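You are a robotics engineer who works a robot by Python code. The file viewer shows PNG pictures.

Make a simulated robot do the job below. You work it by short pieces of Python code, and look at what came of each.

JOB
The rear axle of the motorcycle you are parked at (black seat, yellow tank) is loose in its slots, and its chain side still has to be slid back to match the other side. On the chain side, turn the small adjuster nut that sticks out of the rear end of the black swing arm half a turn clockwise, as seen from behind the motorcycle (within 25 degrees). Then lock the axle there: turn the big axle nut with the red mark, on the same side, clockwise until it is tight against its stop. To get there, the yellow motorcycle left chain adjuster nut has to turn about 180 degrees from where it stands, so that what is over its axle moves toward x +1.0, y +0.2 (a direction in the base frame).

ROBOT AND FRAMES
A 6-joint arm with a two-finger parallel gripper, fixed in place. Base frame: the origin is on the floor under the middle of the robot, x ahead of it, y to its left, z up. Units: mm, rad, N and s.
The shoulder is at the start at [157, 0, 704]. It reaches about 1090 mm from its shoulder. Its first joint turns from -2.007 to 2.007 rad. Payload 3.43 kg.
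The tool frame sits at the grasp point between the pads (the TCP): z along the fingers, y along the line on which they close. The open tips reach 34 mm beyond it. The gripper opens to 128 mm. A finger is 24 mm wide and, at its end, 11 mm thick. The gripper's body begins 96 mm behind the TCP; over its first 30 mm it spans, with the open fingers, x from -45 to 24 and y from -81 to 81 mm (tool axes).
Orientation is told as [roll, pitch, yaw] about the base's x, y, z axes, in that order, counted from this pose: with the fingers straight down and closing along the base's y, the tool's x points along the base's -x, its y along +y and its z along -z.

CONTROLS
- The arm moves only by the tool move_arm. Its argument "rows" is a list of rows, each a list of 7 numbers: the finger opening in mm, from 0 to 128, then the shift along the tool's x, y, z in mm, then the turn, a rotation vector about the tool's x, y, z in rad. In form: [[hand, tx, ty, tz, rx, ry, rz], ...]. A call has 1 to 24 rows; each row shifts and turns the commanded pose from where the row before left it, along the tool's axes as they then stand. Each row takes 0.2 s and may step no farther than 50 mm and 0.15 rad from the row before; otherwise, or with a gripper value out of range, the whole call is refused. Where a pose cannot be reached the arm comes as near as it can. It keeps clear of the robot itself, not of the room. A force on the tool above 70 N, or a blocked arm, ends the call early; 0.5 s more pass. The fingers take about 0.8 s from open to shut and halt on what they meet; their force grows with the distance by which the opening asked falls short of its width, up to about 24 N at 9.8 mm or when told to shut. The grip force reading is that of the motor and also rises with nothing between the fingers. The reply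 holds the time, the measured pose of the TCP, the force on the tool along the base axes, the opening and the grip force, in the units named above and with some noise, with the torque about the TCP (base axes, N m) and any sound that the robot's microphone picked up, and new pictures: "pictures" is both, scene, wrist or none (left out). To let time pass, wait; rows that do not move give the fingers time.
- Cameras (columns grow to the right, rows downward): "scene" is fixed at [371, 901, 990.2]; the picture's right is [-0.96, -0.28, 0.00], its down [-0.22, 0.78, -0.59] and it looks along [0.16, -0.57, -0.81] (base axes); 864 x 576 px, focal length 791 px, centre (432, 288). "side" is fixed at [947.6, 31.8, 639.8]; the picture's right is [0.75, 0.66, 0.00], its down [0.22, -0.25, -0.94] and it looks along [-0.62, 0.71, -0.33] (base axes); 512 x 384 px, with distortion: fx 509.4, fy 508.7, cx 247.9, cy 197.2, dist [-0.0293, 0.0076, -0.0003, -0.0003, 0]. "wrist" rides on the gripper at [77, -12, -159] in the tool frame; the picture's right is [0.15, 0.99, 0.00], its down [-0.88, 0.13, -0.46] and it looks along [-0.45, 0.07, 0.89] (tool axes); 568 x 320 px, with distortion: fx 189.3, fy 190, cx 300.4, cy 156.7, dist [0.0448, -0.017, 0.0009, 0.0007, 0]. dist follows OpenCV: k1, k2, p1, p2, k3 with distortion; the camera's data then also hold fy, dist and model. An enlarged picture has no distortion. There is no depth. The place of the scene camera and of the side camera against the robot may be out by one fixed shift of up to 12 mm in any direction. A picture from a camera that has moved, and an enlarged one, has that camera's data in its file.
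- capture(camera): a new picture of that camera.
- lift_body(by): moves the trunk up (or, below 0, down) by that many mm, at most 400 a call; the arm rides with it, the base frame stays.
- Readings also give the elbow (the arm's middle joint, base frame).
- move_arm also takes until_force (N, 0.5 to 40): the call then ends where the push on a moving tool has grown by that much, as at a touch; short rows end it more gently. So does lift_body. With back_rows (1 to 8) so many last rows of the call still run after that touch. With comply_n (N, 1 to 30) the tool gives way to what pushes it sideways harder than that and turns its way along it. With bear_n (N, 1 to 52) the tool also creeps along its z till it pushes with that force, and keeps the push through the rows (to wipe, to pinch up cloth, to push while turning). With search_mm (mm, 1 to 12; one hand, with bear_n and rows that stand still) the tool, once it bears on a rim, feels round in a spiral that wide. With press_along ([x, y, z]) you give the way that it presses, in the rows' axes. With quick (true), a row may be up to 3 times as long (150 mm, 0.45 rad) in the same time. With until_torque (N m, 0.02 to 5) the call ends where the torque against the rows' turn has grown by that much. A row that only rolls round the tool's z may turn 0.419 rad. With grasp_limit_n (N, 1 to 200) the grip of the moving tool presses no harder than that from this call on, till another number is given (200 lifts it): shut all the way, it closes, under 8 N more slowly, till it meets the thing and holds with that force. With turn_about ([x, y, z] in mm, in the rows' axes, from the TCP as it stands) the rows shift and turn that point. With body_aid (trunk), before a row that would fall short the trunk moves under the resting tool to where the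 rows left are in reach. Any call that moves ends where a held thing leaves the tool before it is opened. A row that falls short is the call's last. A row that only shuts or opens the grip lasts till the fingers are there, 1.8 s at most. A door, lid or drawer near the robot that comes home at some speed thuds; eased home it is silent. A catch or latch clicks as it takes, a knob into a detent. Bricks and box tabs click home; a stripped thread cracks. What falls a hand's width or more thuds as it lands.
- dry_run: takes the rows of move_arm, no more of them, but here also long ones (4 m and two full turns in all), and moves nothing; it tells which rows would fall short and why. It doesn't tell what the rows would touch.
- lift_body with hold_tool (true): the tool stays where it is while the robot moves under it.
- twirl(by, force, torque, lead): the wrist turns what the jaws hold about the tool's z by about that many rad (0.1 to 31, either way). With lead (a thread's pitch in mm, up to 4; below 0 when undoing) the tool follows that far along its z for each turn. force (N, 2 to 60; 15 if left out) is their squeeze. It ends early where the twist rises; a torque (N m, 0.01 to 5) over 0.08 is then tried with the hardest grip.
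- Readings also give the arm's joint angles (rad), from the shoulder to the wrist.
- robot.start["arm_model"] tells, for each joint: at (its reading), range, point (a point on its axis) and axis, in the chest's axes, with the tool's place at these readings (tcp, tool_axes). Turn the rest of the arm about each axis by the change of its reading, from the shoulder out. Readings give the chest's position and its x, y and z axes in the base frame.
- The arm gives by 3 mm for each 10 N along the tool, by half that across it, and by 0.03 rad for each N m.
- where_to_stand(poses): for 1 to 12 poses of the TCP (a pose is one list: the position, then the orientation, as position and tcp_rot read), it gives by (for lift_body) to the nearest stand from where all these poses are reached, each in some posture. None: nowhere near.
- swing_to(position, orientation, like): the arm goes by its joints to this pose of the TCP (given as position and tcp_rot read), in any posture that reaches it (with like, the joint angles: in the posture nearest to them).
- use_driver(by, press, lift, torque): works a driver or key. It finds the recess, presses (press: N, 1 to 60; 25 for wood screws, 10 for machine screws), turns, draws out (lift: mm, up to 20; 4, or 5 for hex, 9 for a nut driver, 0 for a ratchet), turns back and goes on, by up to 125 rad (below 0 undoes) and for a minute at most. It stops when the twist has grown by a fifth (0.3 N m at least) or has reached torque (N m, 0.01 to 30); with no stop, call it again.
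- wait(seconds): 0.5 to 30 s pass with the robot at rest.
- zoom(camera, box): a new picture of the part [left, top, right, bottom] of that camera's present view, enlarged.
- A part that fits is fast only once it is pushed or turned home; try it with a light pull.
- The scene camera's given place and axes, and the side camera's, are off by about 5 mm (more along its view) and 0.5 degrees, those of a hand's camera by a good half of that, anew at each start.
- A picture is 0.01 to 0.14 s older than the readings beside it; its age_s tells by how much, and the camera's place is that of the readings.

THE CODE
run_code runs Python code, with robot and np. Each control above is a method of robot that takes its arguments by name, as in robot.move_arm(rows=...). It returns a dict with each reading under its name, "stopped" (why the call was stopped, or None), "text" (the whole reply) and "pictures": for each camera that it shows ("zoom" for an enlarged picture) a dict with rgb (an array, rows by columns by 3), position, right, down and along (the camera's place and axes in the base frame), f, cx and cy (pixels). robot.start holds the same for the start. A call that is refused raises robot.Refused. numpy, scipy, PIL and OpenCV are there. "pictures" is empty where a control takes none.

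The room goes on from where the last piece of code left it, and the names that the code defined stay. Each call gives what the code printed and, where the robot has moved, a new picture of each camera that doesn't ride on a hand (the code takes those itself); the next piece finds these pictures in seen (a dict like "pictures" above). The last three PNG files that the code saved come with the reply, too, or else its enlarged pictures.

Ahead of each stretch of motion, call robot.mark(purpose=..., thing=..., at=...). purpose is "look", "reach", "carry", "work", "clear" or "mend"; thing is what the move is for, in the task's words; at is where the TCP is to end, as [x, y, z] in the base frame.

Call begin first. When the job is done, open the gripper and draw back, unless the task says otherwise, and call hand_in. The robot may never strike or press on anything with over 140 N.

Request:
begin()

```text
The code runs in /workdir/runs/start0.
clock: 0.0
position: [276.2, 503.8, 500.1]
tcp_rot: [0.005, 0.0, -0.011]
wrist_force: [-0.5, 0.5, -0.8]
ft_torque: [-0.02, 0.01, -0.02]
width: 127.9
grip_force: 0.1
joint angles: [-1.339, 0.473, 0.0, 2.016, 0.0, 0.648, 1.351]
elbow: [211.0, 220.9, 1058.9]
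trunk travel left (down, up): [-219.0, 571.0]
chest position: [157.1, 0.6, 704.4]
chest axes: [[1.0, 0.0, 0.0], [0.0, 1.0, -0.0001], [0.0, 0.0001, 1.0]]
at 0 s; pictures: scene, side
```

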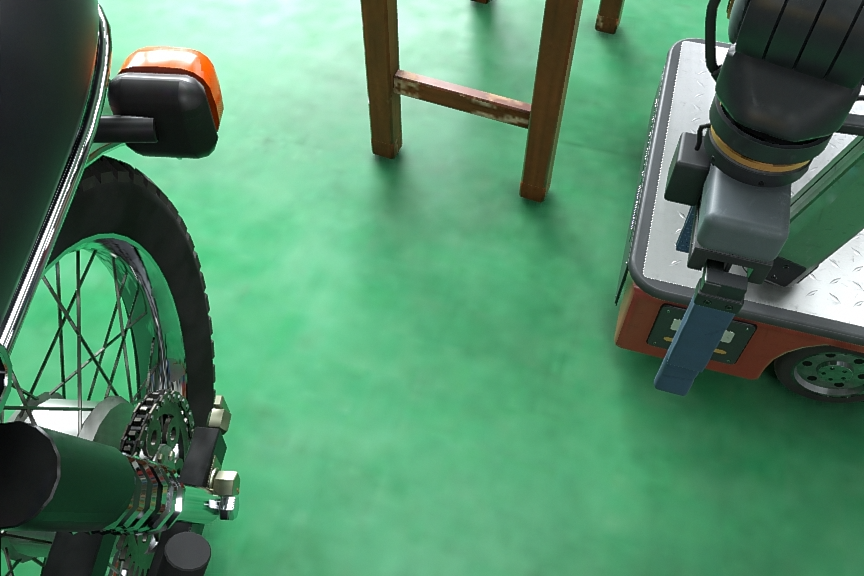

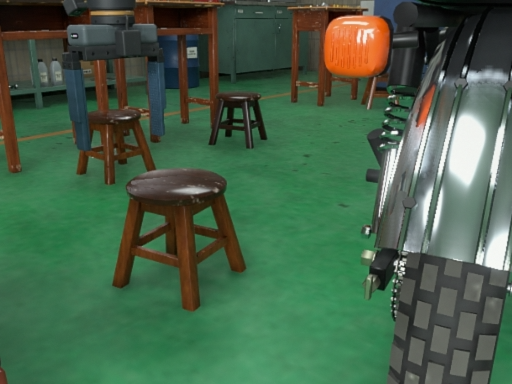

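```python
from PIL import Image
import json
s=robot.start
for k,v in s.items():
    if k not in('pictures',): print(k, v)
for k,p in s['pictures'].items():
    print(k,{a:b for a,b in p.items() if a!='rgb'})
z1=robot.zoom(camera='scene',box=[130,380,310,560])
z2=robot.zoom(camera='side',box=[330,210,430,320])
w=robot.capture(camera='wrist')
for n,z in (('z1',z1),('z2',z2),('w',w)):
    for k,p in z['pictures'].items():
        print(k,p['rgb'].shape,{a:b for a,b in p.items() if a!='rgb'})
        Image.fromarray(p['rgb']).save(n+'.png')
```

```text
stopped None
text clock: 0.0
position: [276.2, 503.8, 500.1]
tcp_rot: [0.005, 0.0, -0.011]
wrist_force: [-0.5, 0.5, -0.8]
ft_torque: [-0.02, 0.01, -0.02]
width: 127.9
grip_force: 0.1
joint angles: [-1.339, 0.473, 0.0, 2.016, 0.0, 0.648, 1.351]
elbow: [211.0, 220.9, 1058.9]
trunk travel left (down, up): [-219.0, 571.0]
chest position: [157.1, 0.6, 704.4]
chest axes: [[1.0, 0.0, 0.0], [0.0, 1.0, -0.0001], [0.0, 0.0001, 1.0]]
clock 0.0
position [276.2, 503.8, 500.1]
tcp_rot [0.005, 0.0, -0.011]
wrist_force [-0.5, 0.5, -0.8]
ft_torque [-0.02, 0.01, -0.02]
width 127.9
grip_force 0.1
joint angles [-1.339, 0.473, 0.0, 2.016, 0.0, 0.648, 1.351]
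elbow [211.0, 220.9, 1058.9]
trunk travel left (down, up) [-219.0, 571.0]
chest position [157.1, 0.6, 704.4]
chest axes [[1.0, 0.0, 0.0], [0.0, 1.0, -0.0001], [0.0, 0.0001, 1.0]]
arm_model {'at': [-1.33797, 0.47281, 0.0, 2.01533, 0.0, 0.64699, 1.35019], 'range': [[-1.95477, 1.95477], [-0.31416, 2.70526], [0.0, 0.0], [0.03491, 2.56563], [-2.86234, 2.86234], [-2.00713, 2.00713], [-3.00197, 3.00197]], 'point': [[0.0, -0.1, -99.9], [0.0, -0.1, 0.1], [13.2, 55.7, 112.3], [52.5, 221.5, 355.3], [78.9, 332.8, 273.6], [119.0, 501.7, 46.9], [119.1, 502.2, -23.1]], 'axis': [[0.0, 0.0001, -1.0], [-0.973, 0.2307, 0.0], [0.0, 0.0, 0.0], [-0.973, 0.2307, 0.0], [0.1403, 0.5916, -0.7939], [-0.973, 0.2307, 0.0], [0.0015, 0.0063, -1.0]], 'slides': [False, False, False, False, False, False, False], 'tcp': [119.3, 503.3, -204.1], 'tool_axes': [[-0.9999, 0.0121, -0.0015], [0.0121, 0.9999, 0.0064], [0.0015, 0.0063, -1.0]]}
scene {'position': array([371. , 901. , 990.2]), 'right': array([-0.9605, -0.2782,  0.    ]), 'down': array([-0.2249,  0.7764, -0.5888]), 'along': array([ 0.1638, -0.5655, -0.8083]), 'f': 791.3, 'cx': 432.0, 'cy': 288.0, 'age_s': 0.025}
wrist {'position': array([198.4, 490.5, 659.7]), 'right': array([-0.1358,  0.9907,  0.0052]), 'down': array([0.8813, 0.1185, 0.4574]), 'along': array([ 0.4526,  0.0668, -0.8892]), 'f': 189.3, 'cx': 300.4, 'cy': 156.7, 'fy': 190.0, 'dist': array([ 0.0448, -0.017 ,  0.0009,  0.0007,  0.    ]), 'model': 'radial', 'age_s': 0.027}
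side {'position': array([947.6,  31.8, 639.8]), 'right': array([0.7503, 0.6611, 0.    ]), 'down': array([ 0.2185, -0.248 , -0.9438]), 'along': array([-0.6239,  0.7082, -0.3305]), 'f': 509.4, 'cx': 247.9, 'cy': 197.2, 'fy': 508.7, 'dist': array([-0.0293,  0.0076, -0.0003, -0.0003,  0.    ]), 'model': 'radial', 'age_s': 0.042}
zoom (576, 864, 3) {'position': array([371. , 901. , 990.2]), 'right': array([-0.9605, -0.2782,  0.    ]), 'down': array([-0.2249,  0.7764, -0.5888]), 'along': array([ 0.1638, -0.5655, -0.8083]), 'f': 2532.1, 'cx': 1110.4, 'cy': -294.4, 'age_s': 0.025}
zoom (384, 512, 3) {'position': array([947.6,  31.8, 639.8]), 'right': array([0.7503, 0.6611, 0.    ]), 'down': array([ 0.2185, -0.248 , -0.9438]), 'along': array([-0.6239,  0.7082, -0.3305]), 'f': 1763.8, 'cx': -203.5, 'cy': -44.4, 'age_s': 0.042}
wrist (320, 568, 3) {'position': array([198.4, 490.5, 659.7]), 'right': array([-0.1358,  0.9907,  0.0052]), 'down': array([0.8813, 0.1185, 0.4574]), 'along': array([ 0.4526,  0.0668, -0.8892]), 'f': 189.3, 'cx': 300.4, 'cy': 156.7, 'fy': 190.0, 'dist': array([ 0.0448, -0.017 ,  0.0009,  0.0007,  0.    ]), 'model': 'radial', 'age_s': 0.027}
at 0 s; pictures: z1.png, z2.png, w.png
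```

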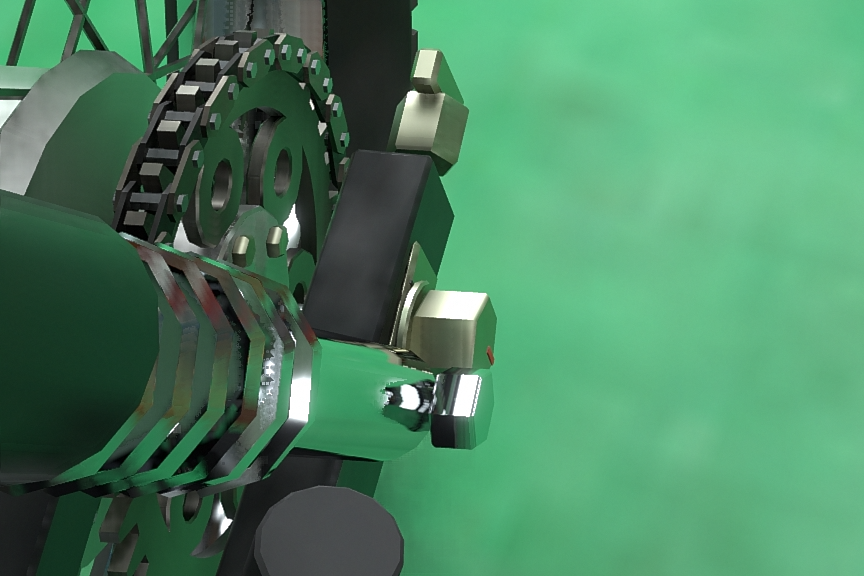

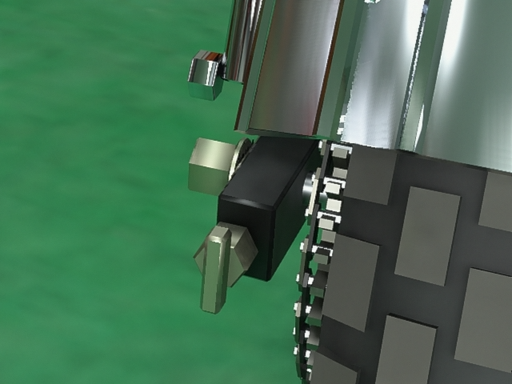

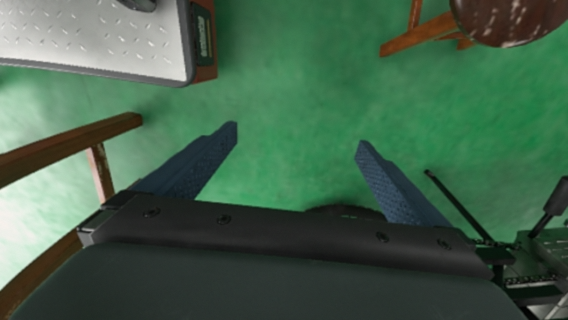

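```python
def zz(cam,box,name):
    z=robot.zoom(camera=cam,box=box)['pictures']['zoom']
    im=Image.fromarray(z['rgb'])
    if cam=='side': im=im.resize((im.width*2,im.height*2),Image.LANCZOS)
    im.save(name+'.png')
    print(name,z['rgb'].shape,z['f'],z['cx'],z['cy'])
    return z
A1=zz('scene',[168,385,258,445],'a1')
A2=zz('scene',[178,455,268,515],'a2')
B1=zz('side',[340,240,425,304],'b1')
```

```text
a1 (576, 864, 3) 7596.2 2534.4 -931.2
a2 (576, 864, 3) 7596.2 2438.4 -1603.2
b1 (384, 512, 3) 3028.7 -547.4 -255.5
at 0 s; pictures: a1.png, a2.png, b1.png
```

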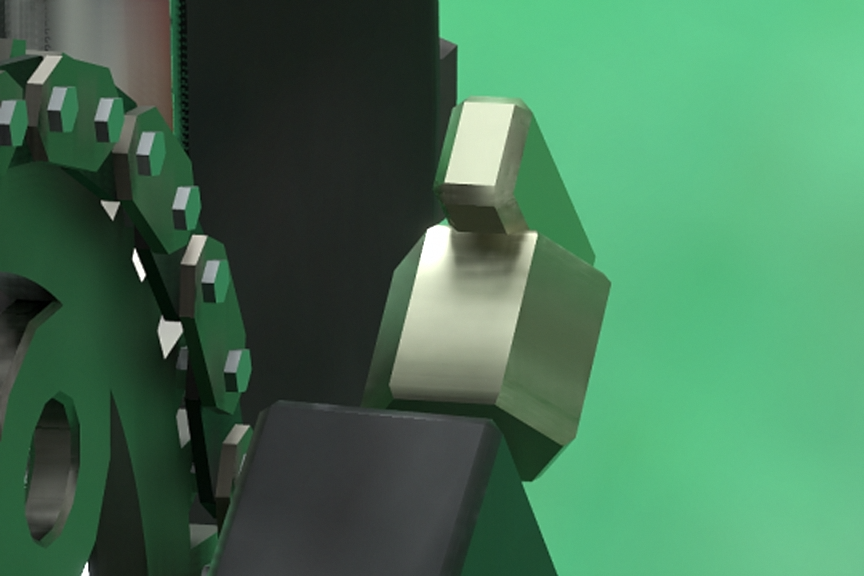

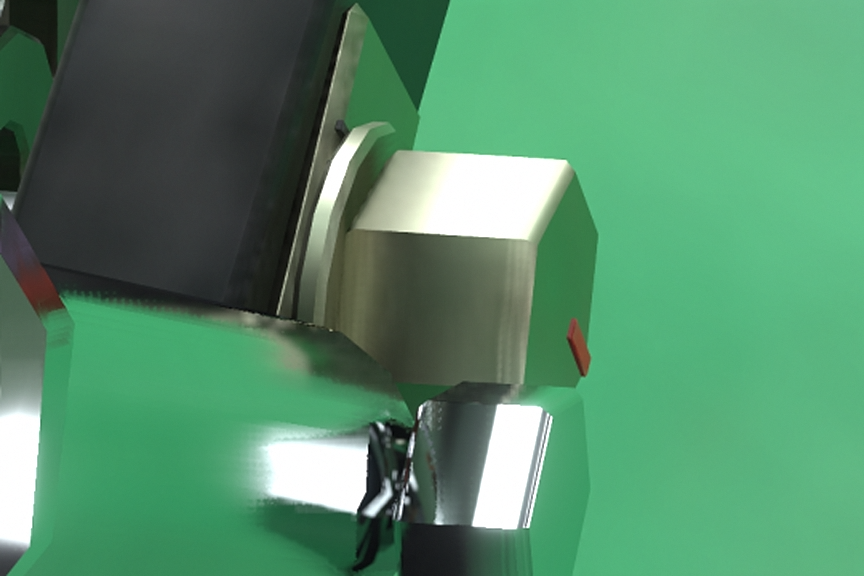

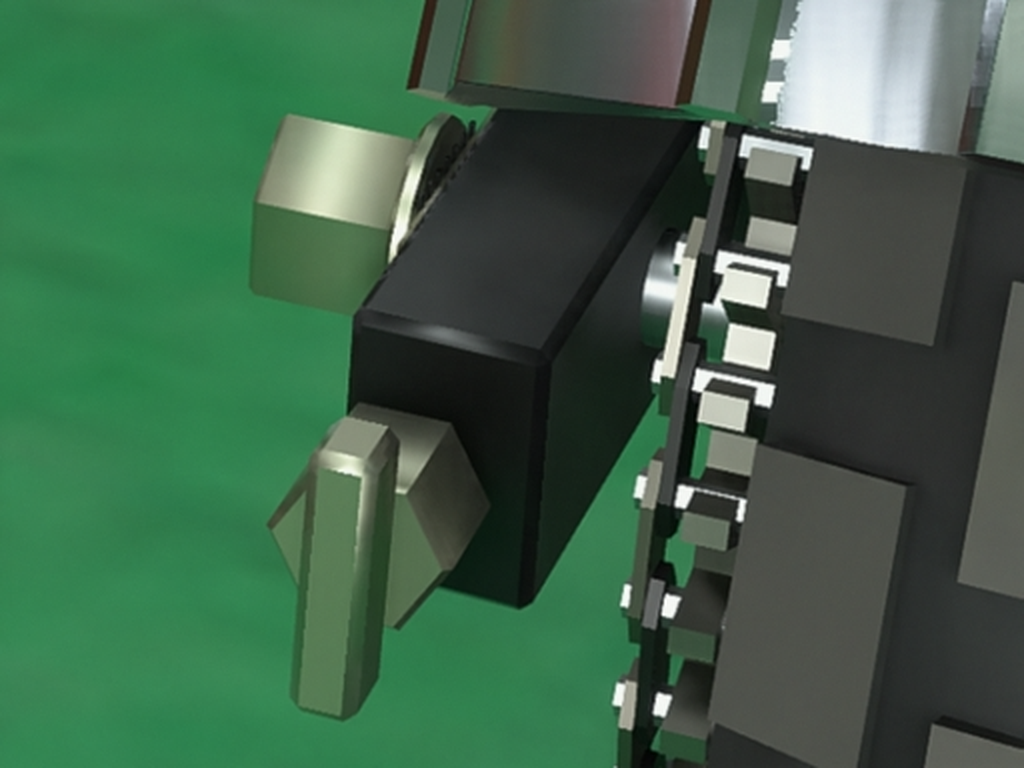

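```python
np.set_printoptions(precision=3,suppress=True,linewidth=150)
import cv2
def ray(p,u,v):
    if 'dist' in p and p.get('dist') is not None:
        K=np.array([[p['f'],0,p['cx']],[0,p.get('fy',p['f']),p['cy']],[0,0,1]])
        x,y=cv2.undistortPoints(np.array([[[u,v]]],float),K,np.array(p['dist']))[0,0]
    else:
        x=(u-p['cx'])/p['f']; y=(v-p['cy'])/p.get('fy',p['f'])
    d=np.array(p['along'])+x*np.array(p['right'])+y*np.array(p['down'])
    return np.array(p['position'],float),d/np.linalg.norm(d)
def tri(*rs):
    A=np.zeros((3,3));b=np.zeros(3)
    for o,d in rs:
        M=np.eye(3)-np.outer(d,d);A+=M;b+=M@o
    X=np.linalg.solve(A,b)
    return X,[ (np.eye(3)-np.outer(d,d))@(X-o) for o,d in rs]
def proj(p,X):
    X=np.atleast_2d(X)-np.array(p['position'])
    x=X@p['right']/(X@p['along']);y=X@p['down']/(X@p['along'])
    if p.get('dist') is not None:
        k1,k2,p1,p2,k3=p['dist'];r=x*x+y*y;c=1+k1*r+k2*r*r+k3*r**3
        x,y=x*c+2*p1*x*y+p2*(r+2*x*x),y*c+p1*(r+2*y*y)+2*p2*x*y
    return np.c_[x*p['f']+p['cx'],y*p.get('fy',p['f'])+p['cy']]
pairs={'arm_out':(A1,(497,420),(357,312)),'arm_in':(A1,(272,402),(547,352)),
'hex_fo':(A1,(497,404),(357,404)),'hex_fi':(A1,(390,397),(449,422)),'hex_ri':(A1,(428,226),(407,492)),'hex_rside':(A1,(610,283),(268,524)),
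'tab_ro':(A1,(517,103),(325,447)),'tab_ri':(A1,(465,100),(364,457)),'tab_fo':(A1,(495,186),(342,418)),'tab_fi':(A1,(444,182),(385,428)),
'ax1':(A2,(568,160),(255,204)),'ax2':(A2,(530,240),(287,114)),'ax0':(A2,(598,236),(251,291)),'axalt':(A2,(568,160),(287,114))}
P={}
for k,(c,a,b) in pairs.items():
    X,r=tri(ray(c,*a),ray(B1,b[0]/2,b[1]/2));P[k]=X;print(k,X,r[0])
```

```text
arm_out [651.723 635.891 308.96 ] [-3.582 -2.149 -0.666]
arm_in [673.684 640.644 309.429] [-3.428 -1.995 -0.785]
hex_fo [655.778 630.714 300.179] [-3.92  -2.357 -0.726]
hex_fi [666.272 633.235 300.532] [-3.81  -2.258 -0.784]
hex_ri [670.842 614.737 300.468] [-3.892 -2.325 -0.758]
hex_rside [654.684 611.887 291.442] [-3.498 -2.133 -0.562]
tab_ro [665.177 603.265 308.805] [-3.346 -2.02  -0.585]
tab_ri [669.975 604.299 308.87 ] [-3.664 -2.201 -0.677]
tab_fo [663.076 612.056 308.305] [-3.733 -2.249 -0.674]
tab_fi [668.066 613.105 308.39 ] [-3.788 -2.267 -0.722]
ax1 [620.753 668.001 301.38 ] [-3.76  -2.291 -0.617]
ax2 [618.167 679.087 309.208] [-3.571 -2.161 -0.618]
ax0 [619.843 670.022 288.041] [-3.542 -2.16  -0.57 ]
axalt [619.116 672.579 311.648] [-1.737 -1.045 -0.289]
at 0 s; pictures: none, as the robot has not moved
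```

```python
B2=zz('side',[256,192,512,384],'b2')
B3=zz('side',[20,0,230,158],'b3')
A3=zz('scene',[0,130,450,430],'a3')
```

```text
b2 (384, 512, 3) 1005.6 -15.8 10.2
b3 (384, 512, 3) 1222.6 553.3 478.1
a3 (576, 864, 3) 1519.2 829.4 303.4
at 0 s; pictures: b2.png, b3.png, a3.png
```

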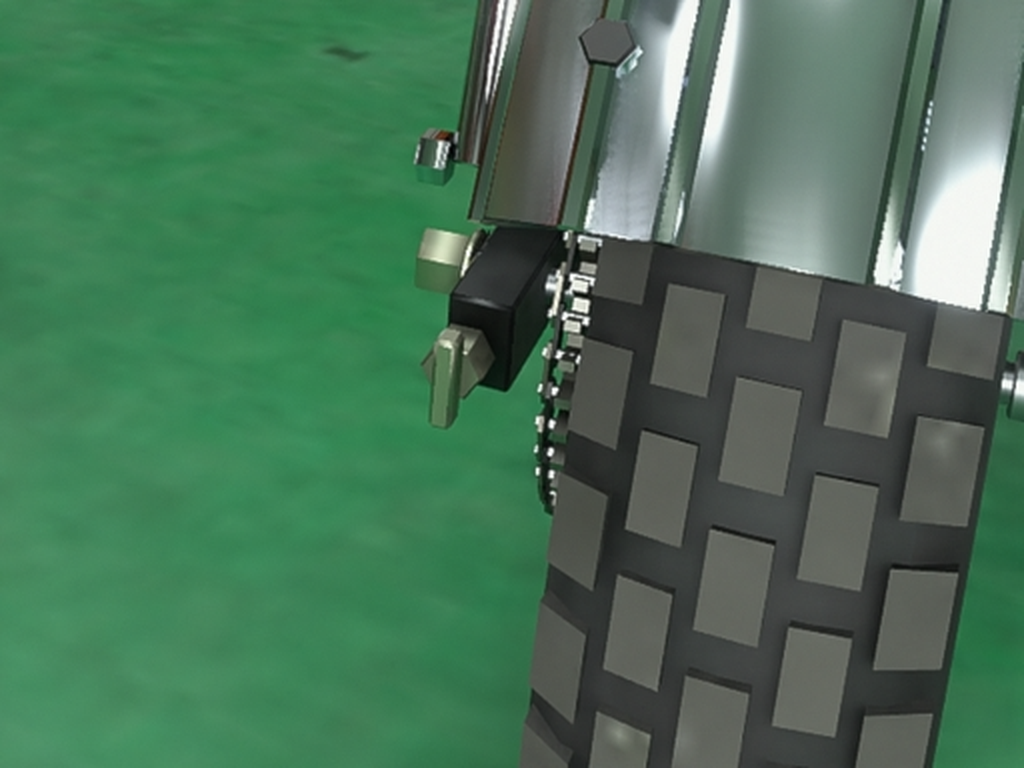

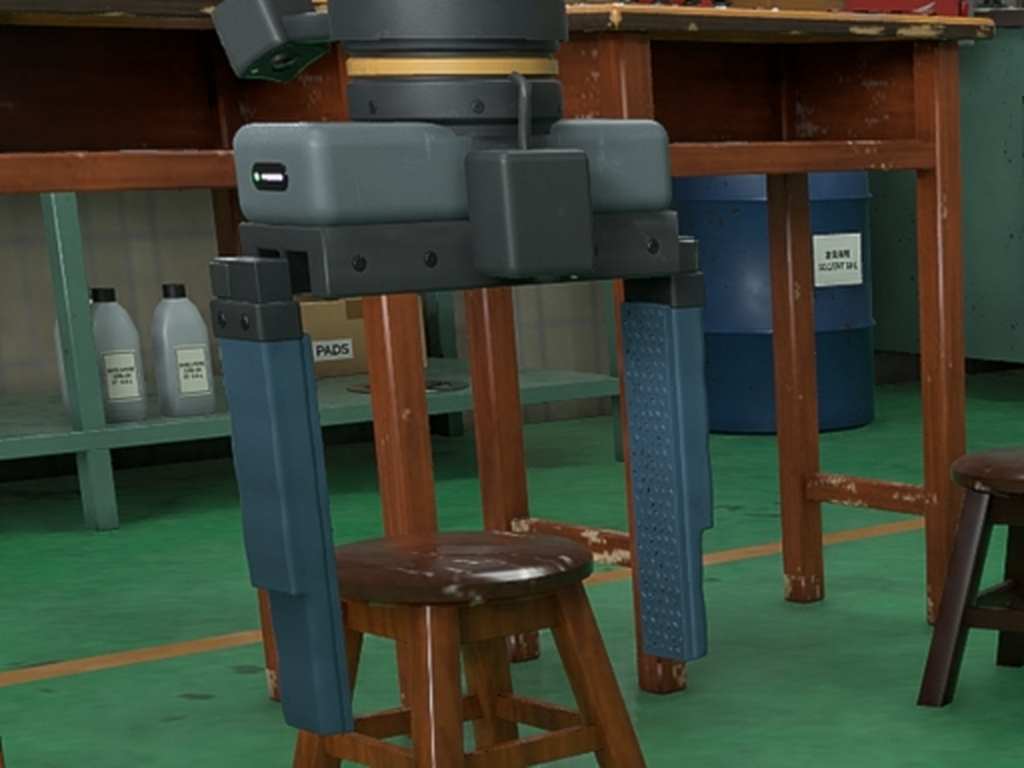

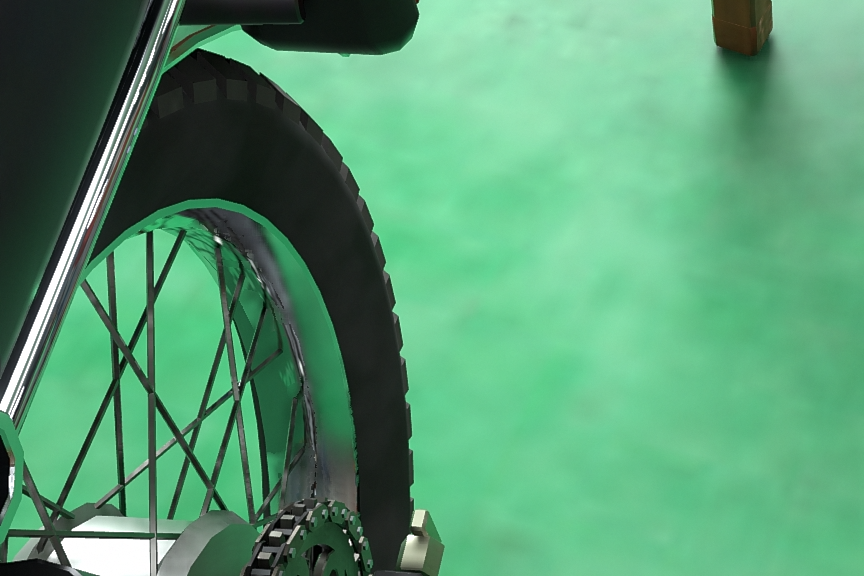

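```python
from scipy.spatial.transform import Rotation as Rot
from PIL import ImageDraw
R0=np.diag([-1.,1,-1])
def Rof(rpy): return Rot.from_euler('xyz',rpy).as_matrix()@R0
def rpyof(R): return Rot.from_matrix(R@R0.T).as_euler('xyz')
Rs=Rof(s['tcp_rot']);ps=np.array(s['position'])
print(Rs.T)
def tips(p,R,w):
    return np.array([p+R@np.array([x,sg*(w/2+t),34]) for sg in(-1,1) for x in(-12,12) for t in (0,11)])
A4=zz('scene',[620,200,770,400],'a4')
def over(c,pts,name,sc=1,col=(255,0,0)):
    im=Image.fromarray(c['rgb']);im=im.resize((int(im.width*sc),int(im.height*sc)),Image.LANCZOS);d=ImageDraw.Draw(im)
    for u,v in proj(c,pts)*sc: d.ellipse([u-2,v-2,u+2,v+2],fill=col)
    im.save(name+'.png')
T=tips(ps,Rs,128)
print(proj(B3,T)*2);print(proj(A4,T))
over(B3,T,'o1',2);over(A4,T,'o2')
th=np.radians(13);r_=np.array([np.cos(th),np.sin(th),0]);f_=np.array([-np.sin(th),np.cos(th),0]);u_=np.array([0,0,1.])
O=np.array([661,632,291.])+np.array([3.7,2.2,.7])
Bk=np.array([r_,f_,u_])
for k,v in P.items(): print(k,Bk@(v-[661,632,291.]))
for uv in [(598,250),(580,340),(560,475),(540,600),(522,720),(1005,320),(975,540),(935,740),(468,215)]:
    o,d=ray(B2,uv[0]/2,uv[1]/2);o=Bk@(o-O);d=Bk@d
    out=[]
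    for Rr in (240,270,290,320):
        oo=o[1:]-[57,0];dd=d[1:];a=dd@dd;b=oo@dd;c=oo@oo-Rr**2;t=(-b-np.sqrt(b*b-a*c))/a
        out.append((o+t*d).round(0))
    print(uv,out)
```

```text
[[-1.     0.011 -0.   ]
 [ 0.011  1.     0.005]
 [ 0.     0.005 -1.   ]]
a4 (576, 864, 3) 2278.9 -325.4 253.4
[[379.425 694.414]
 [347.986 700.699]
 [337.306 682.761]
 [306.067 688.805]
 [703.295 629.669]
 [727.964 624.738]
 [659.858 620.363]
 [684.482 615.6  ]]
[[382.723 149.865]
 [386.881 122.284]
 [465.57  168.375]
 [468.985 140.455]
 [327.953 513.135]
 [322.619 548.514]
 [420.555 536.403]
 [416.167 572.274]]
arm_out [-8.164  5.878 17.96 ]
arm_in [14.303  5.569 18.429]
hex_fo [-5.377 -0.078  9.179]
hex_fi [5.415 0.018 9.532]
hex_ri [  5.707 -19.035   9.468]
hex_rside [-10.679 -18.176   0.442]
tab_ro [ -2.394 -28.938  17.805]
tab_ri [  2.513 -29.01   17.87 ]
tab_fo [ -2.464 -19.9    17.305]
tab_fi [  2.635 -20.     17.39 ]
ax1 [-31.117  44.132  10.38 ]
ax2 [-31.143  55.516  18.208]
ax0 [-31.549  46.306  -2.959]
axalt [-31.682  48.961  20.648]
(598, 250) [array([  58., -152.,  117.]), array([  63., -180.,  130.]), array([  66., -198.,  138.]), array([  70., -225.,  151.])]
(580, 340) [array([  58., -163.,   96.]), array([  63., -190.,  110.]), array([  66., -208.,  119.]), array([  70., -234.,  133.])]
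(560, 475) [array([  59., -175.,   62.]), array([  64., -201.,   78.]), array([  67., -219.,   89.]), array([  71., -245.,  105.])]
(540, 600) [array([  59., -181.,   27.]), array([  63., -209.,   46.]), array([  66., -227.,   59.]), array([  71., -254.,   77.])]
(522, 720) [array([  58., -183.,  -10.]), array([  63., -213.,   13.]), array([  66., -232.,   27.]), array([  71., -259.,   48.])]
(1005, 320) [array([ 154., -151.,  120.]), array([ 153., -178.,  132.]), array([ 153., -197.,  141.]), array([ 152., -224.,  153.])]
(975, 540) [array([ 156., -172.,   71.]), array([ 155., -199.,   87.]), array([ 154., -216.,   97.]), array([ 153., -243.,  112.])]
(935, 740) [array([ 155., -182.,   20.]), array([ 154., -210.,   40.]), array([ 154., -228.,   53.]), array([ 153., -255.,   71.])]
(468, 215) [array([  24., -151.,  119.]), array([  30., -179.,  132.]), array([  34., -197.,  140.]), array([  41., -224.,  153.])]
at 0 s; pictures: a4.png, o1.png, o2.png
```

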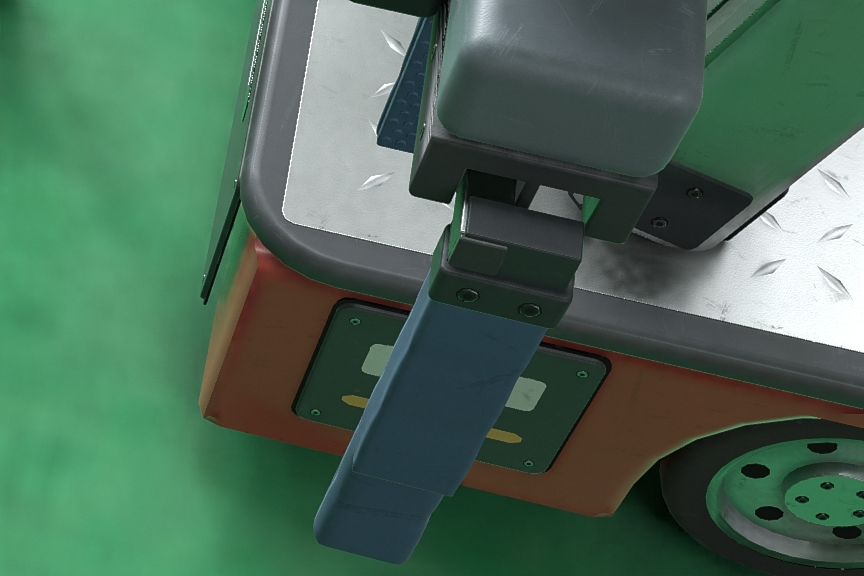

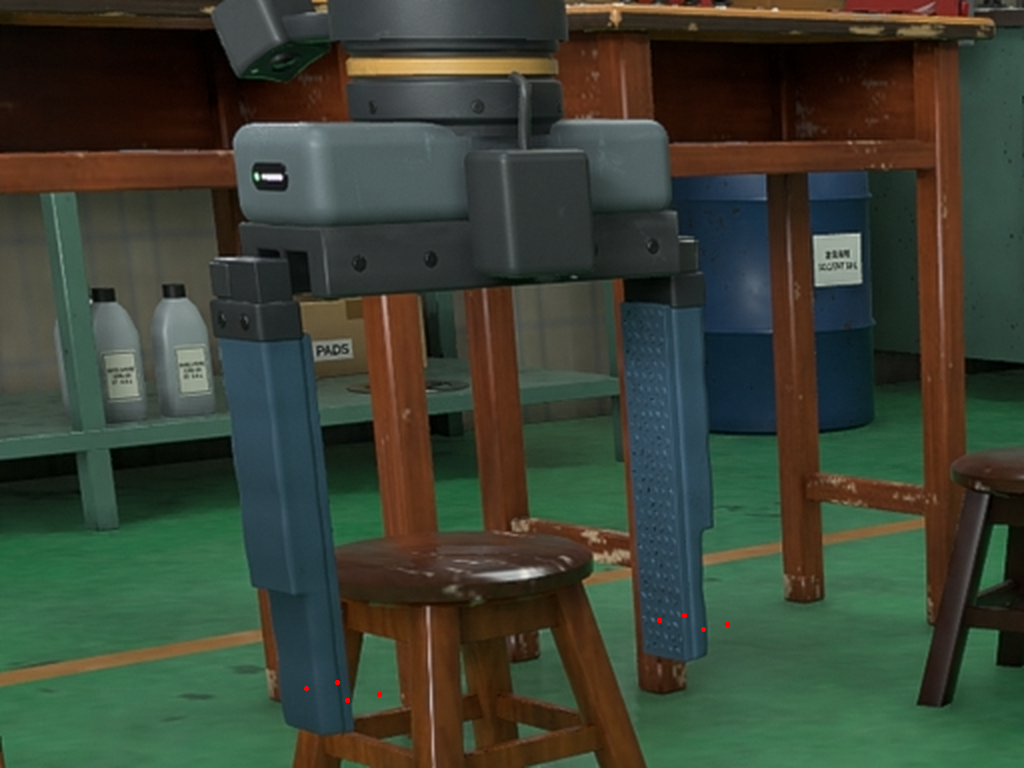

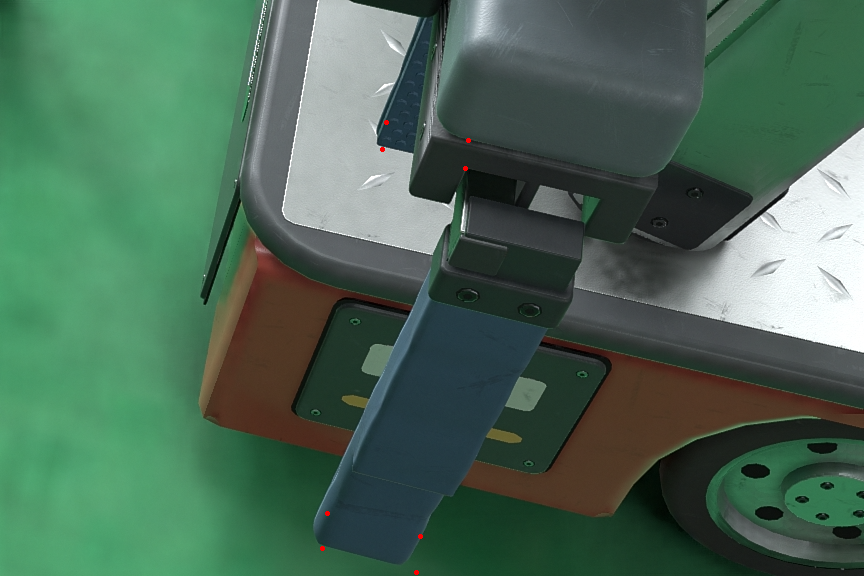

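```python
from scipy.optimize import least_squares
def which(c):
    if np.allclose(c['position'],[371,901,990.2],atol=.2): return 0
    if np.allclose(c['position'],[947.6,31.8,639.8],atol=.2): return 1
    return 2
def corr(c,x):
    i=which(c);d=dict(c);M=np.array([c['right'],c['down'],c['along']]).T
    e=x[3+6*i:9+6*i]
    d['position']=np.array(c['position'])+M@e[:3]+(x[:3] if i<2 else 0)
    M2=M@Rot.from_rotvec(e[3:]/1000).as_matrix()
    d['right'],d['down'],d['along']=M2.T
    return d
sig=np.r_[[5]*3,[3,3,5,5,5,5]*2,[1.7,1.7,3,3,3,3]]
known=[(B3,T[0],(355/2,731/2),2),(B3,T[1],(325/2,736/2),2),(B3,T[3],(285/2,723/2),2),(B3,T[4],(686/2,663/2),2),(B3,T[5],(709/2,658/2),2),(B3,T[6],(643/2,655/2),2),
(A4,T[0],(375,146),4),(A4,T[5],(311,542),4),(A4,T[7],(406,566),4)]
obs={k:[(c,a,5),(B1,(b[0]/2,b[1]/2),2)] for k,(c,a,b) in pairs.items() if k!='axalt'}
def BA(known,obs):
    ks=list(obs)
    def res(v):
        x=v[:21];out=[x/sig]
        for c,X,uv,sg in known: out.append((proj(corr(c,x),X)[0]-uv)/sg)
        for j,k in enumerate(ks):
            for c,uv,sg in obs[k]: out.append((proj(corr(c,x),v[21+3*j:24+3*j])[0]-uv)/sg)
        return np.concatenate(out)
    v0=np.r_[np.zeros(21),np.concatenate([tri(*[ray(c,*uv) for c,uv,_ in obs[k]])[0] for k in ks])]
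    so=least_squares(res,v0);C=np.linalg.inv(so.jac.T@so.jac)
    print('cost',so.cost,'cam',so.x[:21].round(1),'sd',np.sqrt(np.diag(C))[21:24])
    return so.x[:21],{k:so.x[21+3*j:24+3*j] for j,k in enumerate(ks)}
cx,Q=BA(known,obs)
for k,v in Q.items(): print(k,v)
O=(Q['hex_fo']+Q['hex_fi'])/2-[0,0,9.4];print('O',O)
S0=s['pictures']['scene'];S1=s['pictures']['side']
for n,a,b in [('signal',(168,100),(357,46)),('shockbolt',(230,507),(366,231)),('peg',(187,552),(375,134))]:
    X,r=tri(ray(corr(S0,cx),*a),ray(corr(S1,cx),*b));print(n,X,Bk@(X-O),r[0])
# arm model
am=s['arm_model'];chest=np.array(s['chest position'])
act=[0,1,3,4,5,6]
def fk(q,chest=chest,allp=False):
    R=np.eye(3);t=np.zeros(3);pts=[]
    for i in act:
        a=np.array(am['axis'][i]);a=a/np.linalg.norm(a);p=np.array(am['point'][i]);pts.append(R@p+t+chest)
        Ri=Rot.from_rotvec(a*(q[i]-am['at'][i])).as_matrix()
        t=t+R@(p-Ri@p);R=R@Ri
    out=(R@np.array(am['tcp'])+t+chest,R@np.array(am['tool_axes']).T)
    return out+(pts,) if allp else out
def ik(p,R,q0,chest=chest):
    def f(v):
        q=np.zeros(7);q[act]=v;pp,RR=fk(q,chest)
        return np.r_[pp-p,200*Rot.from_matrix(RR@R.T).as_rotvec()]
    so=least_squares(f,np.array(q0)[act]);q=np.zeros(7);q[act]=so.x
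    return q,so.cost
def interp(p0,Ra,p1,Rb,n):
    w=Rot.from_matrix(Ra.T@Rb).as_rotvec()
    return [(p0+(p1-p0)*t,Ra@Rot.from_rotvec(w*t).as_matrix()) for t in np.linspace(0,1,n+1)[1:]]
def Rz(a): return Rot.from_rotvec([0,0,a]).as_matrix()
def frame(z,x):
    z=z/np.linalg.norm(z);x=x-z*(x@z);x/=np.linalg.norm(x);return np.array([x,np.cross(z,x),z]).T
tl=np.radians(16);zA=np.cos(tl)*f_+np.sin(tl)*r_
RA=frame(zA,-u_);tabc=O-25*f_
pA=tabc-31*zA
q=np.array(s['joint angles'])
for p,R in interp(ps,Rs,pA-45*zA,RA,10)+[(pA,RA@Rz(a)) for a in np.linspace(0,np.pi,5)]:
    q,c=ik(p,R,q);print(p.round(0),q,round(c,3),[x.round(0) for x in fk(q,allp=True)[2][3:5]])
```

```text
cost 5.844141730257586 cam [ 0.1  3.7  3.7  1.2  0.4  2.9 -0.5  2.9 -0.7  2.1 -2.5 -0.4  5.8  2.4 -1.   0.  -0.   0.   0.  -0.  -0. ] sd [1.961 1.965 1.93 ]
arm_out [649.221 642.583 317.943]
arm_in [671.189 647.149 318.265]
hex_fo [653.239 637.428 309.121]
hex_fi [663.737 639.86  309.407]
hex_ri [668.22  621.509 309.176]
hex_rside [652.108 618.75  300.286]
tab_ro [662.564 610.196 317.452]
tab_ri [667.33  611.192 317.485]
tab_fo [660.46  618.917 317.032]
tab_fi [665.446 619.927 317.084]
ax1 [618.446 674.523 310.866]
ax2 [615.895 685.497 318.764]
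ax0 [617.546 676.474 297.592]
O [658.488 638.644 299.864]
signal [663.635 540.975 623.058] [-16.955 -96.324 323.193] [-0.72  -0.417 -0.166]
shockbolt [602.002 714.317 336.552] [-38.015  86.44   36.688] [0.182 0.108 0.033]
peg [566.407 789.115 474.69 ] [-55.873 167.328 174.826] [-0.624 -0.355 -0.16 ]
[315. 507. 480.] [-1.307  0.479  0.     2.091 -0.193  0.424  1.369] 0.0 [array([245., 326., 967.]), array([286., 475., 727.])]
[353. 511. 460.] [-1.261  0.507  0.     2.163 -0.69   0.197  1.695] 0.0 [array([260., 322., 951.]), array([299., 446., 697.])]
[391. 514. 440.] [-1.198  0.563  0.     2.219 -2.396  0.185  3.22 ] 0.0 [array([283., 322., 926.]), array([319., 415., 659.])]
[430. 518. 420.] [-1.116  0.652  0.     2.247 -2.973  0.436  3.6  ] 0.0 [array([315., 324., 893.]), array([345., 385., 616.])]
[468. 521. 400.] [-1.015  0.768  0.     2.235 -3.204  0.702  3.607] 0.0 [array([358., 324., 850.]), array([378., 357., 568.])]
[507. 525. 380.] [-0.903  0.903  0.     2.175 -3.391  0.938  3.54 ] 0.0 [array([408., 318., 801.]), array([419., 333., 516.])]
[545. 528. 360.] [-0.789  1.045  0.     2.063 -3.581  1.123  3.457] 0.0 [array([460., 305., 747.]), array([466., 312., 462.])]
[583. 531. 340.] [-0.685  1.187  0.     1.897 -3.776  1.256  3.387] 0.0 [array([508., 287., 692.]), array([521., 298., 407.])]
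[622. 535. 320.] [-0.598  1.334  0.     1.678 -3.968  1.353  3.35 ] 0.0 [array([551., 268., 635.]), array([581., 289., 352.])]
[660. 538. 300.] [-0.53   1.494  0.     1.392 -4.145  1.431  3.357] 0.0 [array([585., 251., 576.]), array([647., 288., 300.])]
[662. 583. 300.] [-0.594  1.519  0.     1.299 -4.092  1.378  3.403] 0.0 [array([574., 282., 571.]), array([649., 333., 300.])]
[662. 583. 300.] [-0.593  1.519  0.     1.299 -4.092  1.378  4.188] 0.0 [array([574., 282., 571.]), array([649., 333., 300.])]
[662. 583. 300.] [-0.593  1.519  0.     1.299 -4.092  1.378  4.974] 0.0 [array([574., 282., 571.]), array([649., 333., 300.])]
[662. 583. 300.] [-0.593  1.52   0.     1.299 -4.092  1.378  5.759] 0.0 [array([574., 282., 571.]), array([649., 333., 300.])]
[662. 583. 300.] [-0.593  1.52   0.     1.299 -4.092  1.378  6.545] 0.0 [array([574., 282., 571.]), array([649., 333., 300.])]
at 0 s; pictures: none, as the robot has not moved
```

```python
def hdir(c,a,b,sc=1):
    c=corr(c,cx);n=np.cross(ray(c,a[0]/sc,a[1]/sc)[1],ray(c,b[0]/sc,b[1]/sc)[1]);d=np.cross(n,u_);return np.degrees(np.arctan2(d[1],d[0]))%90
Z1=z1['pictures']['zoom']
print('heading',hdir(A2,(81,0),(13,219)),hdir(A2,(345,12),(277,313)),hdir(Z1,(353,153),(302,309)),hdir(B1,(551,362),(700,130),2),hdir(B1,(357,312),(494,112),2),hdir(A2,(397,150),(568,160)),hdir(A1,(272,401),(492,419)),hdir(B1,(287,114),(415,139),2))
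for uv in [(598,250),(560,475),(522,720),(975,540),(468,215)]:
    o,d=ray(corr(B2,cx),uv[0]/2,uv[1]/2);o=Bk@(o-O);d=Bk@d
    out=[]
    for Rr in (240,270,290,320):
        oo=o[1:]-[57,0];dd=d[1:];a=dd@dd;b=oo@dd;c=oo@oo-Rr**2;t=(-b-np.sqrt(b*b-a*c))/a
        out.append((o+t*d).round(0))
    print(uv,out)
# rim edge and tyre outline from the scene camera: fit circle in plane r=const
for nm,pts in (('rim',[(92,268),(125,232),(160,208),(195,199),(235,203),(275,228),(310,280),(336,345),(352,420),(358,500)]),('tyre',[(200,50),(260,72),(310,115),(350,175),(382,255),(402,350),(413,460)])):
    def f(v):
        e=[]
        for uv in pts:
            o,d=ray(corr(A3,cx),*uv);o=Bk@(o-O);d=Bk@d;X=o+d*(v[0]-o[0])/d[0];e.append(np.hypot(X[1]-57,X[2]-4)-v[1])
        return e
    so=least_squares(f,[60,250]);print(nm,so.x,so.fun)
tl=np.radians(18);zA=np.cos(tl)*f_+np.sin(tl)*r_
RA=frame(zA,u_);tipA=O-24*f_;pA=tipA-34*zA
pPre=pA-28*zA
qs=np.array(s['joint angles'])
qPre,c=ik(pPre,RA,[-.55,1.5,0,1.35,-.95,-1.38,-2.88]);print(pPre,qPre,c)
for a in (0,np.pi):print(ik(pA,RA@Rz(a),qPre+[0,0,0,0,0,0,a]))
for t in np.linspace(0,1,13):
    p,R,pts=fk(qs+(qPre-qs)*t,allp=True)
    print(round(t,2),p.round(0),'tip',(Bk@(p+34*R[:,2]-O)).round(0),'cam',(Bk@(p+R@[106,0,-169]-O)).round(0),'z',R[:,2])
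```

```text
heading 9.98376029343639 13.295898038020326 9.119047295325714 12.335804244241203 13.040178876581052 12.640098969691246 11.108509011610987 14.289401475121394
(598, 250) [array([  67., -152.,  118.]), array([  71., -179.,  131.]), array([  74., -197.,  139.]), array([  79., -225.,  152.])]
(560, 475) [array([  67., -174.,   63.]), array([  72., -201.,   79.]), array([  75., -219.,   90.]), array([  79., -245.,  105.])]
(522, 720) [array([  66., -183.,   -8.]), array([  71., -213.,   14.]), array([  74., -232.,   29.]), array([  79., -259.,   50.])]
(975, 540) [array([ 164., -172.,   73.]), array([ 163., -198.,   88.]), array([ 162., -216.,   98.]), array([ 162., -242.,  113.])]
(468, 215) [array([  32., -151.,  120.]), array([  38., -178.,  133.]), array([  43., -196.,  141.]), array([  49., -224.,  153.])]
rim [ 91.148 224.667] [-2.61  -0.306  1.047  0.856  1.135  1.307 -0.447  0.12   0.484 -1.586]
tyre [ 78.075 288.792] [ 4.355 -0.632 -3.173 -3.053 -0.774  0.082  3.195]
[658.483 553.495 299.864] [-0.563  1.494  0.     1.394 -0.936 -1.418 -2.938] 5.295096499421194e-26
(array([-0.601,  1.51 ,  0.   ,  1.332, -0.904, -1.383, -2.908]), np.float64(9.961853211204573e-26))
(array([-0.602,  1.51 ,  0.   ,  1.333, -0.904, -1.383,  0.233]), np.float64(1.7779765159538056e-26))
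0.0 [276. 503. 500.] tip [-403.  -46.  166.] cam [-507.  -21.  369.] z [ 0.001  0.004 -1.   ]
0.08 [332. 544. 473.] tip [-336.  -16.  139.] cam [-461.  -49.  328.] z [ 0.076  0.127 -0.989]
0.17 [388. 578. 448.] tip [-271.    9.  116.] cam [-401.  -80.  282.] z [ 0.143  0.247 -0.958]
0.25 [440. 607. 426.] tip [-210.   28.   95.] cam [-329. -108.  237.] z [ 0.198  0.363 -0.911]
0.33 [489. 629. 406.] tip [-156.   42.   78.] cam [-249. -129.  197.] z [ 0.239  0.473 -0.848]
0.42 [533. 644. 388.] tip [-108.   51.   62.] cam [-169. -143.  168.] z [ 0.264  0.578 -0.773]
0.5 [570. 653. 371.] tip [-69.  54.  48.] cam [ -98. -149.  150.] z [ 0.273  0.674 -0.686]
0.58 [601. 654. 356.] tip [-38.  51.  36.] cam [ -42. -152.  143.] z [ 0.267  0.762 -0.591]
0.67 [626. 648. 342.] tip [-15.  43.  25.] cam [  -7. -154.  142.] z [ 0.247  0.838 -0.486]
0.75 [643. 635. 329.] tip [-1. 28. 16.] cam [   5. -163.  143.] z [ 0.217  0.902 -0.375]
0.83 [655. 615. 318.] tip [4. 8. 9.] cam [  -4. -180.  140.] z [ 0.177  0.95  -0.256]
0.92 [659. 588. 308.] tip [  1. -18.   4.] cam [ -32. -207.  129.] z [ 0.133  0.982 -0.131]
1.0 [658. 553. 300.] tip [ -9. -51.   0.] cam [ -71. -244.  106.] z [0.087 0.996 0.   ]
at 0 s; pictures: none, as the robot has not moved
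```

```python
th=np.radians(12.7);r_=np.array([np.cos(th),np.sin(th),0]);f_=np.array([-np.sin(th),np.cos(th),0]);Bk=np.array([r_,f_,u_])
tl=np.radians(16);zA=np.cos(tl)*f_+np.sin(tl)*r_
RA=frame(zA,u_);tipA=O-24*f_;pA=tipA-34*zA;pPre=pA-28*zA
qPre,c=ik(pPre,RA,qPre);print(pPre,qPre)
def bez(Ps,t):
    Ps=[np.array(p,float) for p in Ps]
    while len(Ps)>1: Ps=[a+(b-a)*t for a,b in zip(Ps,Ps[1:])]
    return Ps[0]
def wristpath(q0,q1,ctrl,ts,chest=chest,wf=lambda t:t,rf=None):
    out=[];q=np.array(q0,float)
    for t in ts:
        tip=bez(ctrl,t);q=q.copy();q[4:]=(q0+(q1-q0)*wf(t))[4:]
        if rf: q[6]=(q0+(q1-q0)*rf(t))[6]
        def f(v):
            qq=q.copy();qq[[0,1,3]]=v;p,R=fk(qq,chest);return p+34*R[:,2]-tip
        q[[0,1,3]]=least_squares(f,q[[0,1,3]]).x
        p,R=fk(q,chest);out.append((p,Rot.from_matrix(R).as_matrix(),q.copy()))
    return out
def mkrows(p0,Ra,poses,ws):
    rows=[]
    if np.isscalar(ws): ws=[ws]*len(poses)
    for ps_,w in zip(poses,ws):
        p,R=ps_[:2];rows.append([float(w),*map(float,Ra.T@(p-p0)),*map(float,Rot.from_matrix(Ra.T@R).as_rotvec())]);p0,Ra=p,R
    return rows
tip0=ps+34*Rs[:,2];tip1=pPre+34*zA
N=38
ts=np.r_[0.6,np.ones(N-4),.8,.55,.3].cumsum();ts/=ts[-1]
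path1=wristpath(qs,qPre,[tip0,O+Bk.T@[-110,-105,35],tip1],ts)
rows1=mkrows(ps,Rs,path1,np.interp(np.arange(N),[0,19],[123,30]))
for i,(p,R,q) in enumerate(path1):
    if i%3==1: print(i,q,'tip',(Bk@(p+34*R[:,2]-O)).round(0),'cam',(Bk@(p+R@[106,0,-169]-O)).round(0),round(np.linalg.norm(rows1[i][1:4]),1),round(np.linalg.norm(rows1[i][4:]),3))
print(max(np.linalg.norm(r[4:]) for r in rows1))
print(robot.dry_run(rows=rows1[:24])['text'])
print(robot.dry_run(rows=mkrows(ps,Rs,path1[1::2]+[(pA,RA),(pA,RA@Rz(1.57)),(pA,RA@Rz(3.14))],30))['text'])
```

```text
[660.195 553.334 299.864] [-0.554  1.501  0.     1.368 -0.977 -1.416 -2.916]
1 [-1.303  0.481  0.     2.043 -0.043  0.557  1.163] tip [-377.  -52.  155.] cam [-493.  -56.  352.] 16.9 0.124
4 [-1.234  0.507  0.     2.085 -0.124  0.386  0.81 ] tip [-331.  -60.  134.] cam [-457. -115.  318.] 16.0 0.125
7 [-1.161  0.545  0.     2.113 -0.205  0.215  0.456] tip [-288.  -67.  115.] cam [-407. -169.  282.] 15.1 0.126
10 [-1.085  0.595  0.     2.127 -0.286  0.045  0.103] tip [-248.  -72.   98.] cam [-347. -213.  248.] 14.3 0.126
13 [-1.007  0.655  0.     2.126 -0.367 -0.126 -0.25 ] tip [-210.  -75.   81.] cam [-280. -244.  219.] 13.4 0.126
16 [-0.928  0.726  0.     2.11  -0.447 -0.297 -0.603] tip [-175.  -77.   66.] cam [-212. -262.  196.] 12.5 0.126
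19 [-0.851  0.806  0.     2.078 -0.528 -0.468 -0.956] tip [-142.  -77.   52.] cam [-151. -267.  180.] 11.7 0.126
22 [-0.778  0.897  0.     2.027 -0.609 -0.639 -1.309] tip [-112.  -76.   40.] cam [-100. -264.  171.] 10.8 0.127
25 [-0.711  1.     0.     1.953 -0.69  -0.809 -1.663] tip [-84. -73.  29.] cam [ -64. -256.  166.] 10.0 0.13
28 [-0.652  1.116  0.     1.852 -0.771 -0.98  -2.016] tip [-59. -69.  19.] cam [ -45. -247.  162.] 9.4 0.134
31 [-0.604  1.247  0.     1.713 -0.852 -1.151 -2.369] tip [-37. -63.  11.] cam [ -43. -243.  152.] 8.8 0.142
34 [-0.568  1.401  0.     1.516 -0.933 -1.322 -2.722] tip [-17. -56.   3.] cam [ -54. -244.  128.] 8.4 0.154
37 [-0.554  1.501  0.     1.368 -0.977 -1.416 -2.916] tip [ -8. -51.  -0.] cam [ -64. -246.  106.] 2.5 0.051
0.15424989579311146
every row is in reach
every row is in reach
at 0 s; pictures: scene, side
```

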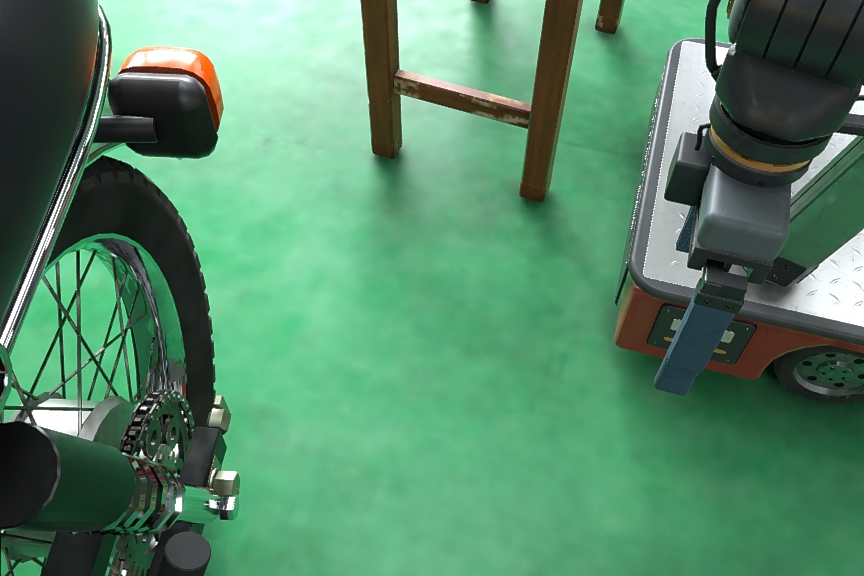

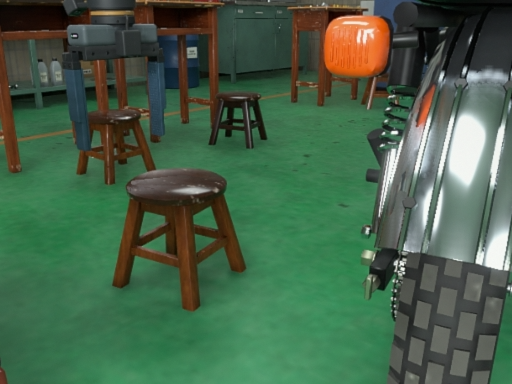

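```python
robot.mark(purpose='reach',thing='left chain adjuster nut',at=[float(v) for v in pA])
m1=robot.move_arm(rows=rows1[:20],pictures='wrist');print(m1['text'],m1['stopped']);print(path1[19][0],rpyof(path1[19][1]),path1[19][2])
W1=m1['pictures']['wrist'];over(W1,np.array(list(Q.values())),'w1',2)
print(proj(W1,[O,Q['ax1']]))
```

```text
clock: 4.4
position: [530.6, 510.5, 379.6]
tcp_rot: [-0.66, -0.257, 2.46]
wrist_force: [-0.3, 0.8, -1.0]
ft_torque: [-0.04, 0.0, 0.01]
width: 30.1
grip_force: 0.0
joint angles: [-0.852, 0.803, 0.0, 2.079, -0.522, -0.464, -0.965]
elbow: [376.2, 246.5, 965.5]
joints allow a turn about the tool's z of: [3.84, -1.92]
trunk travel left (down, up): [-219.0, 571.0]
chest position: [157.1, 0.6, 704.3]
chest axes: [[1.0, 0.0, -0.0001], [0.0, 1.0, -0.0001], [0.0001, 0.0001, 1.0]] None
[529.355 511.792 378.294] [-0.658 -0.263  2.458] [-0.851  0.806  0.     2.078 -0.528 -0.468 -0.956]
[[242.57   77.045]
 [242.986 110.968]]
at 4 s; pictures: scene, side, w1.png
```

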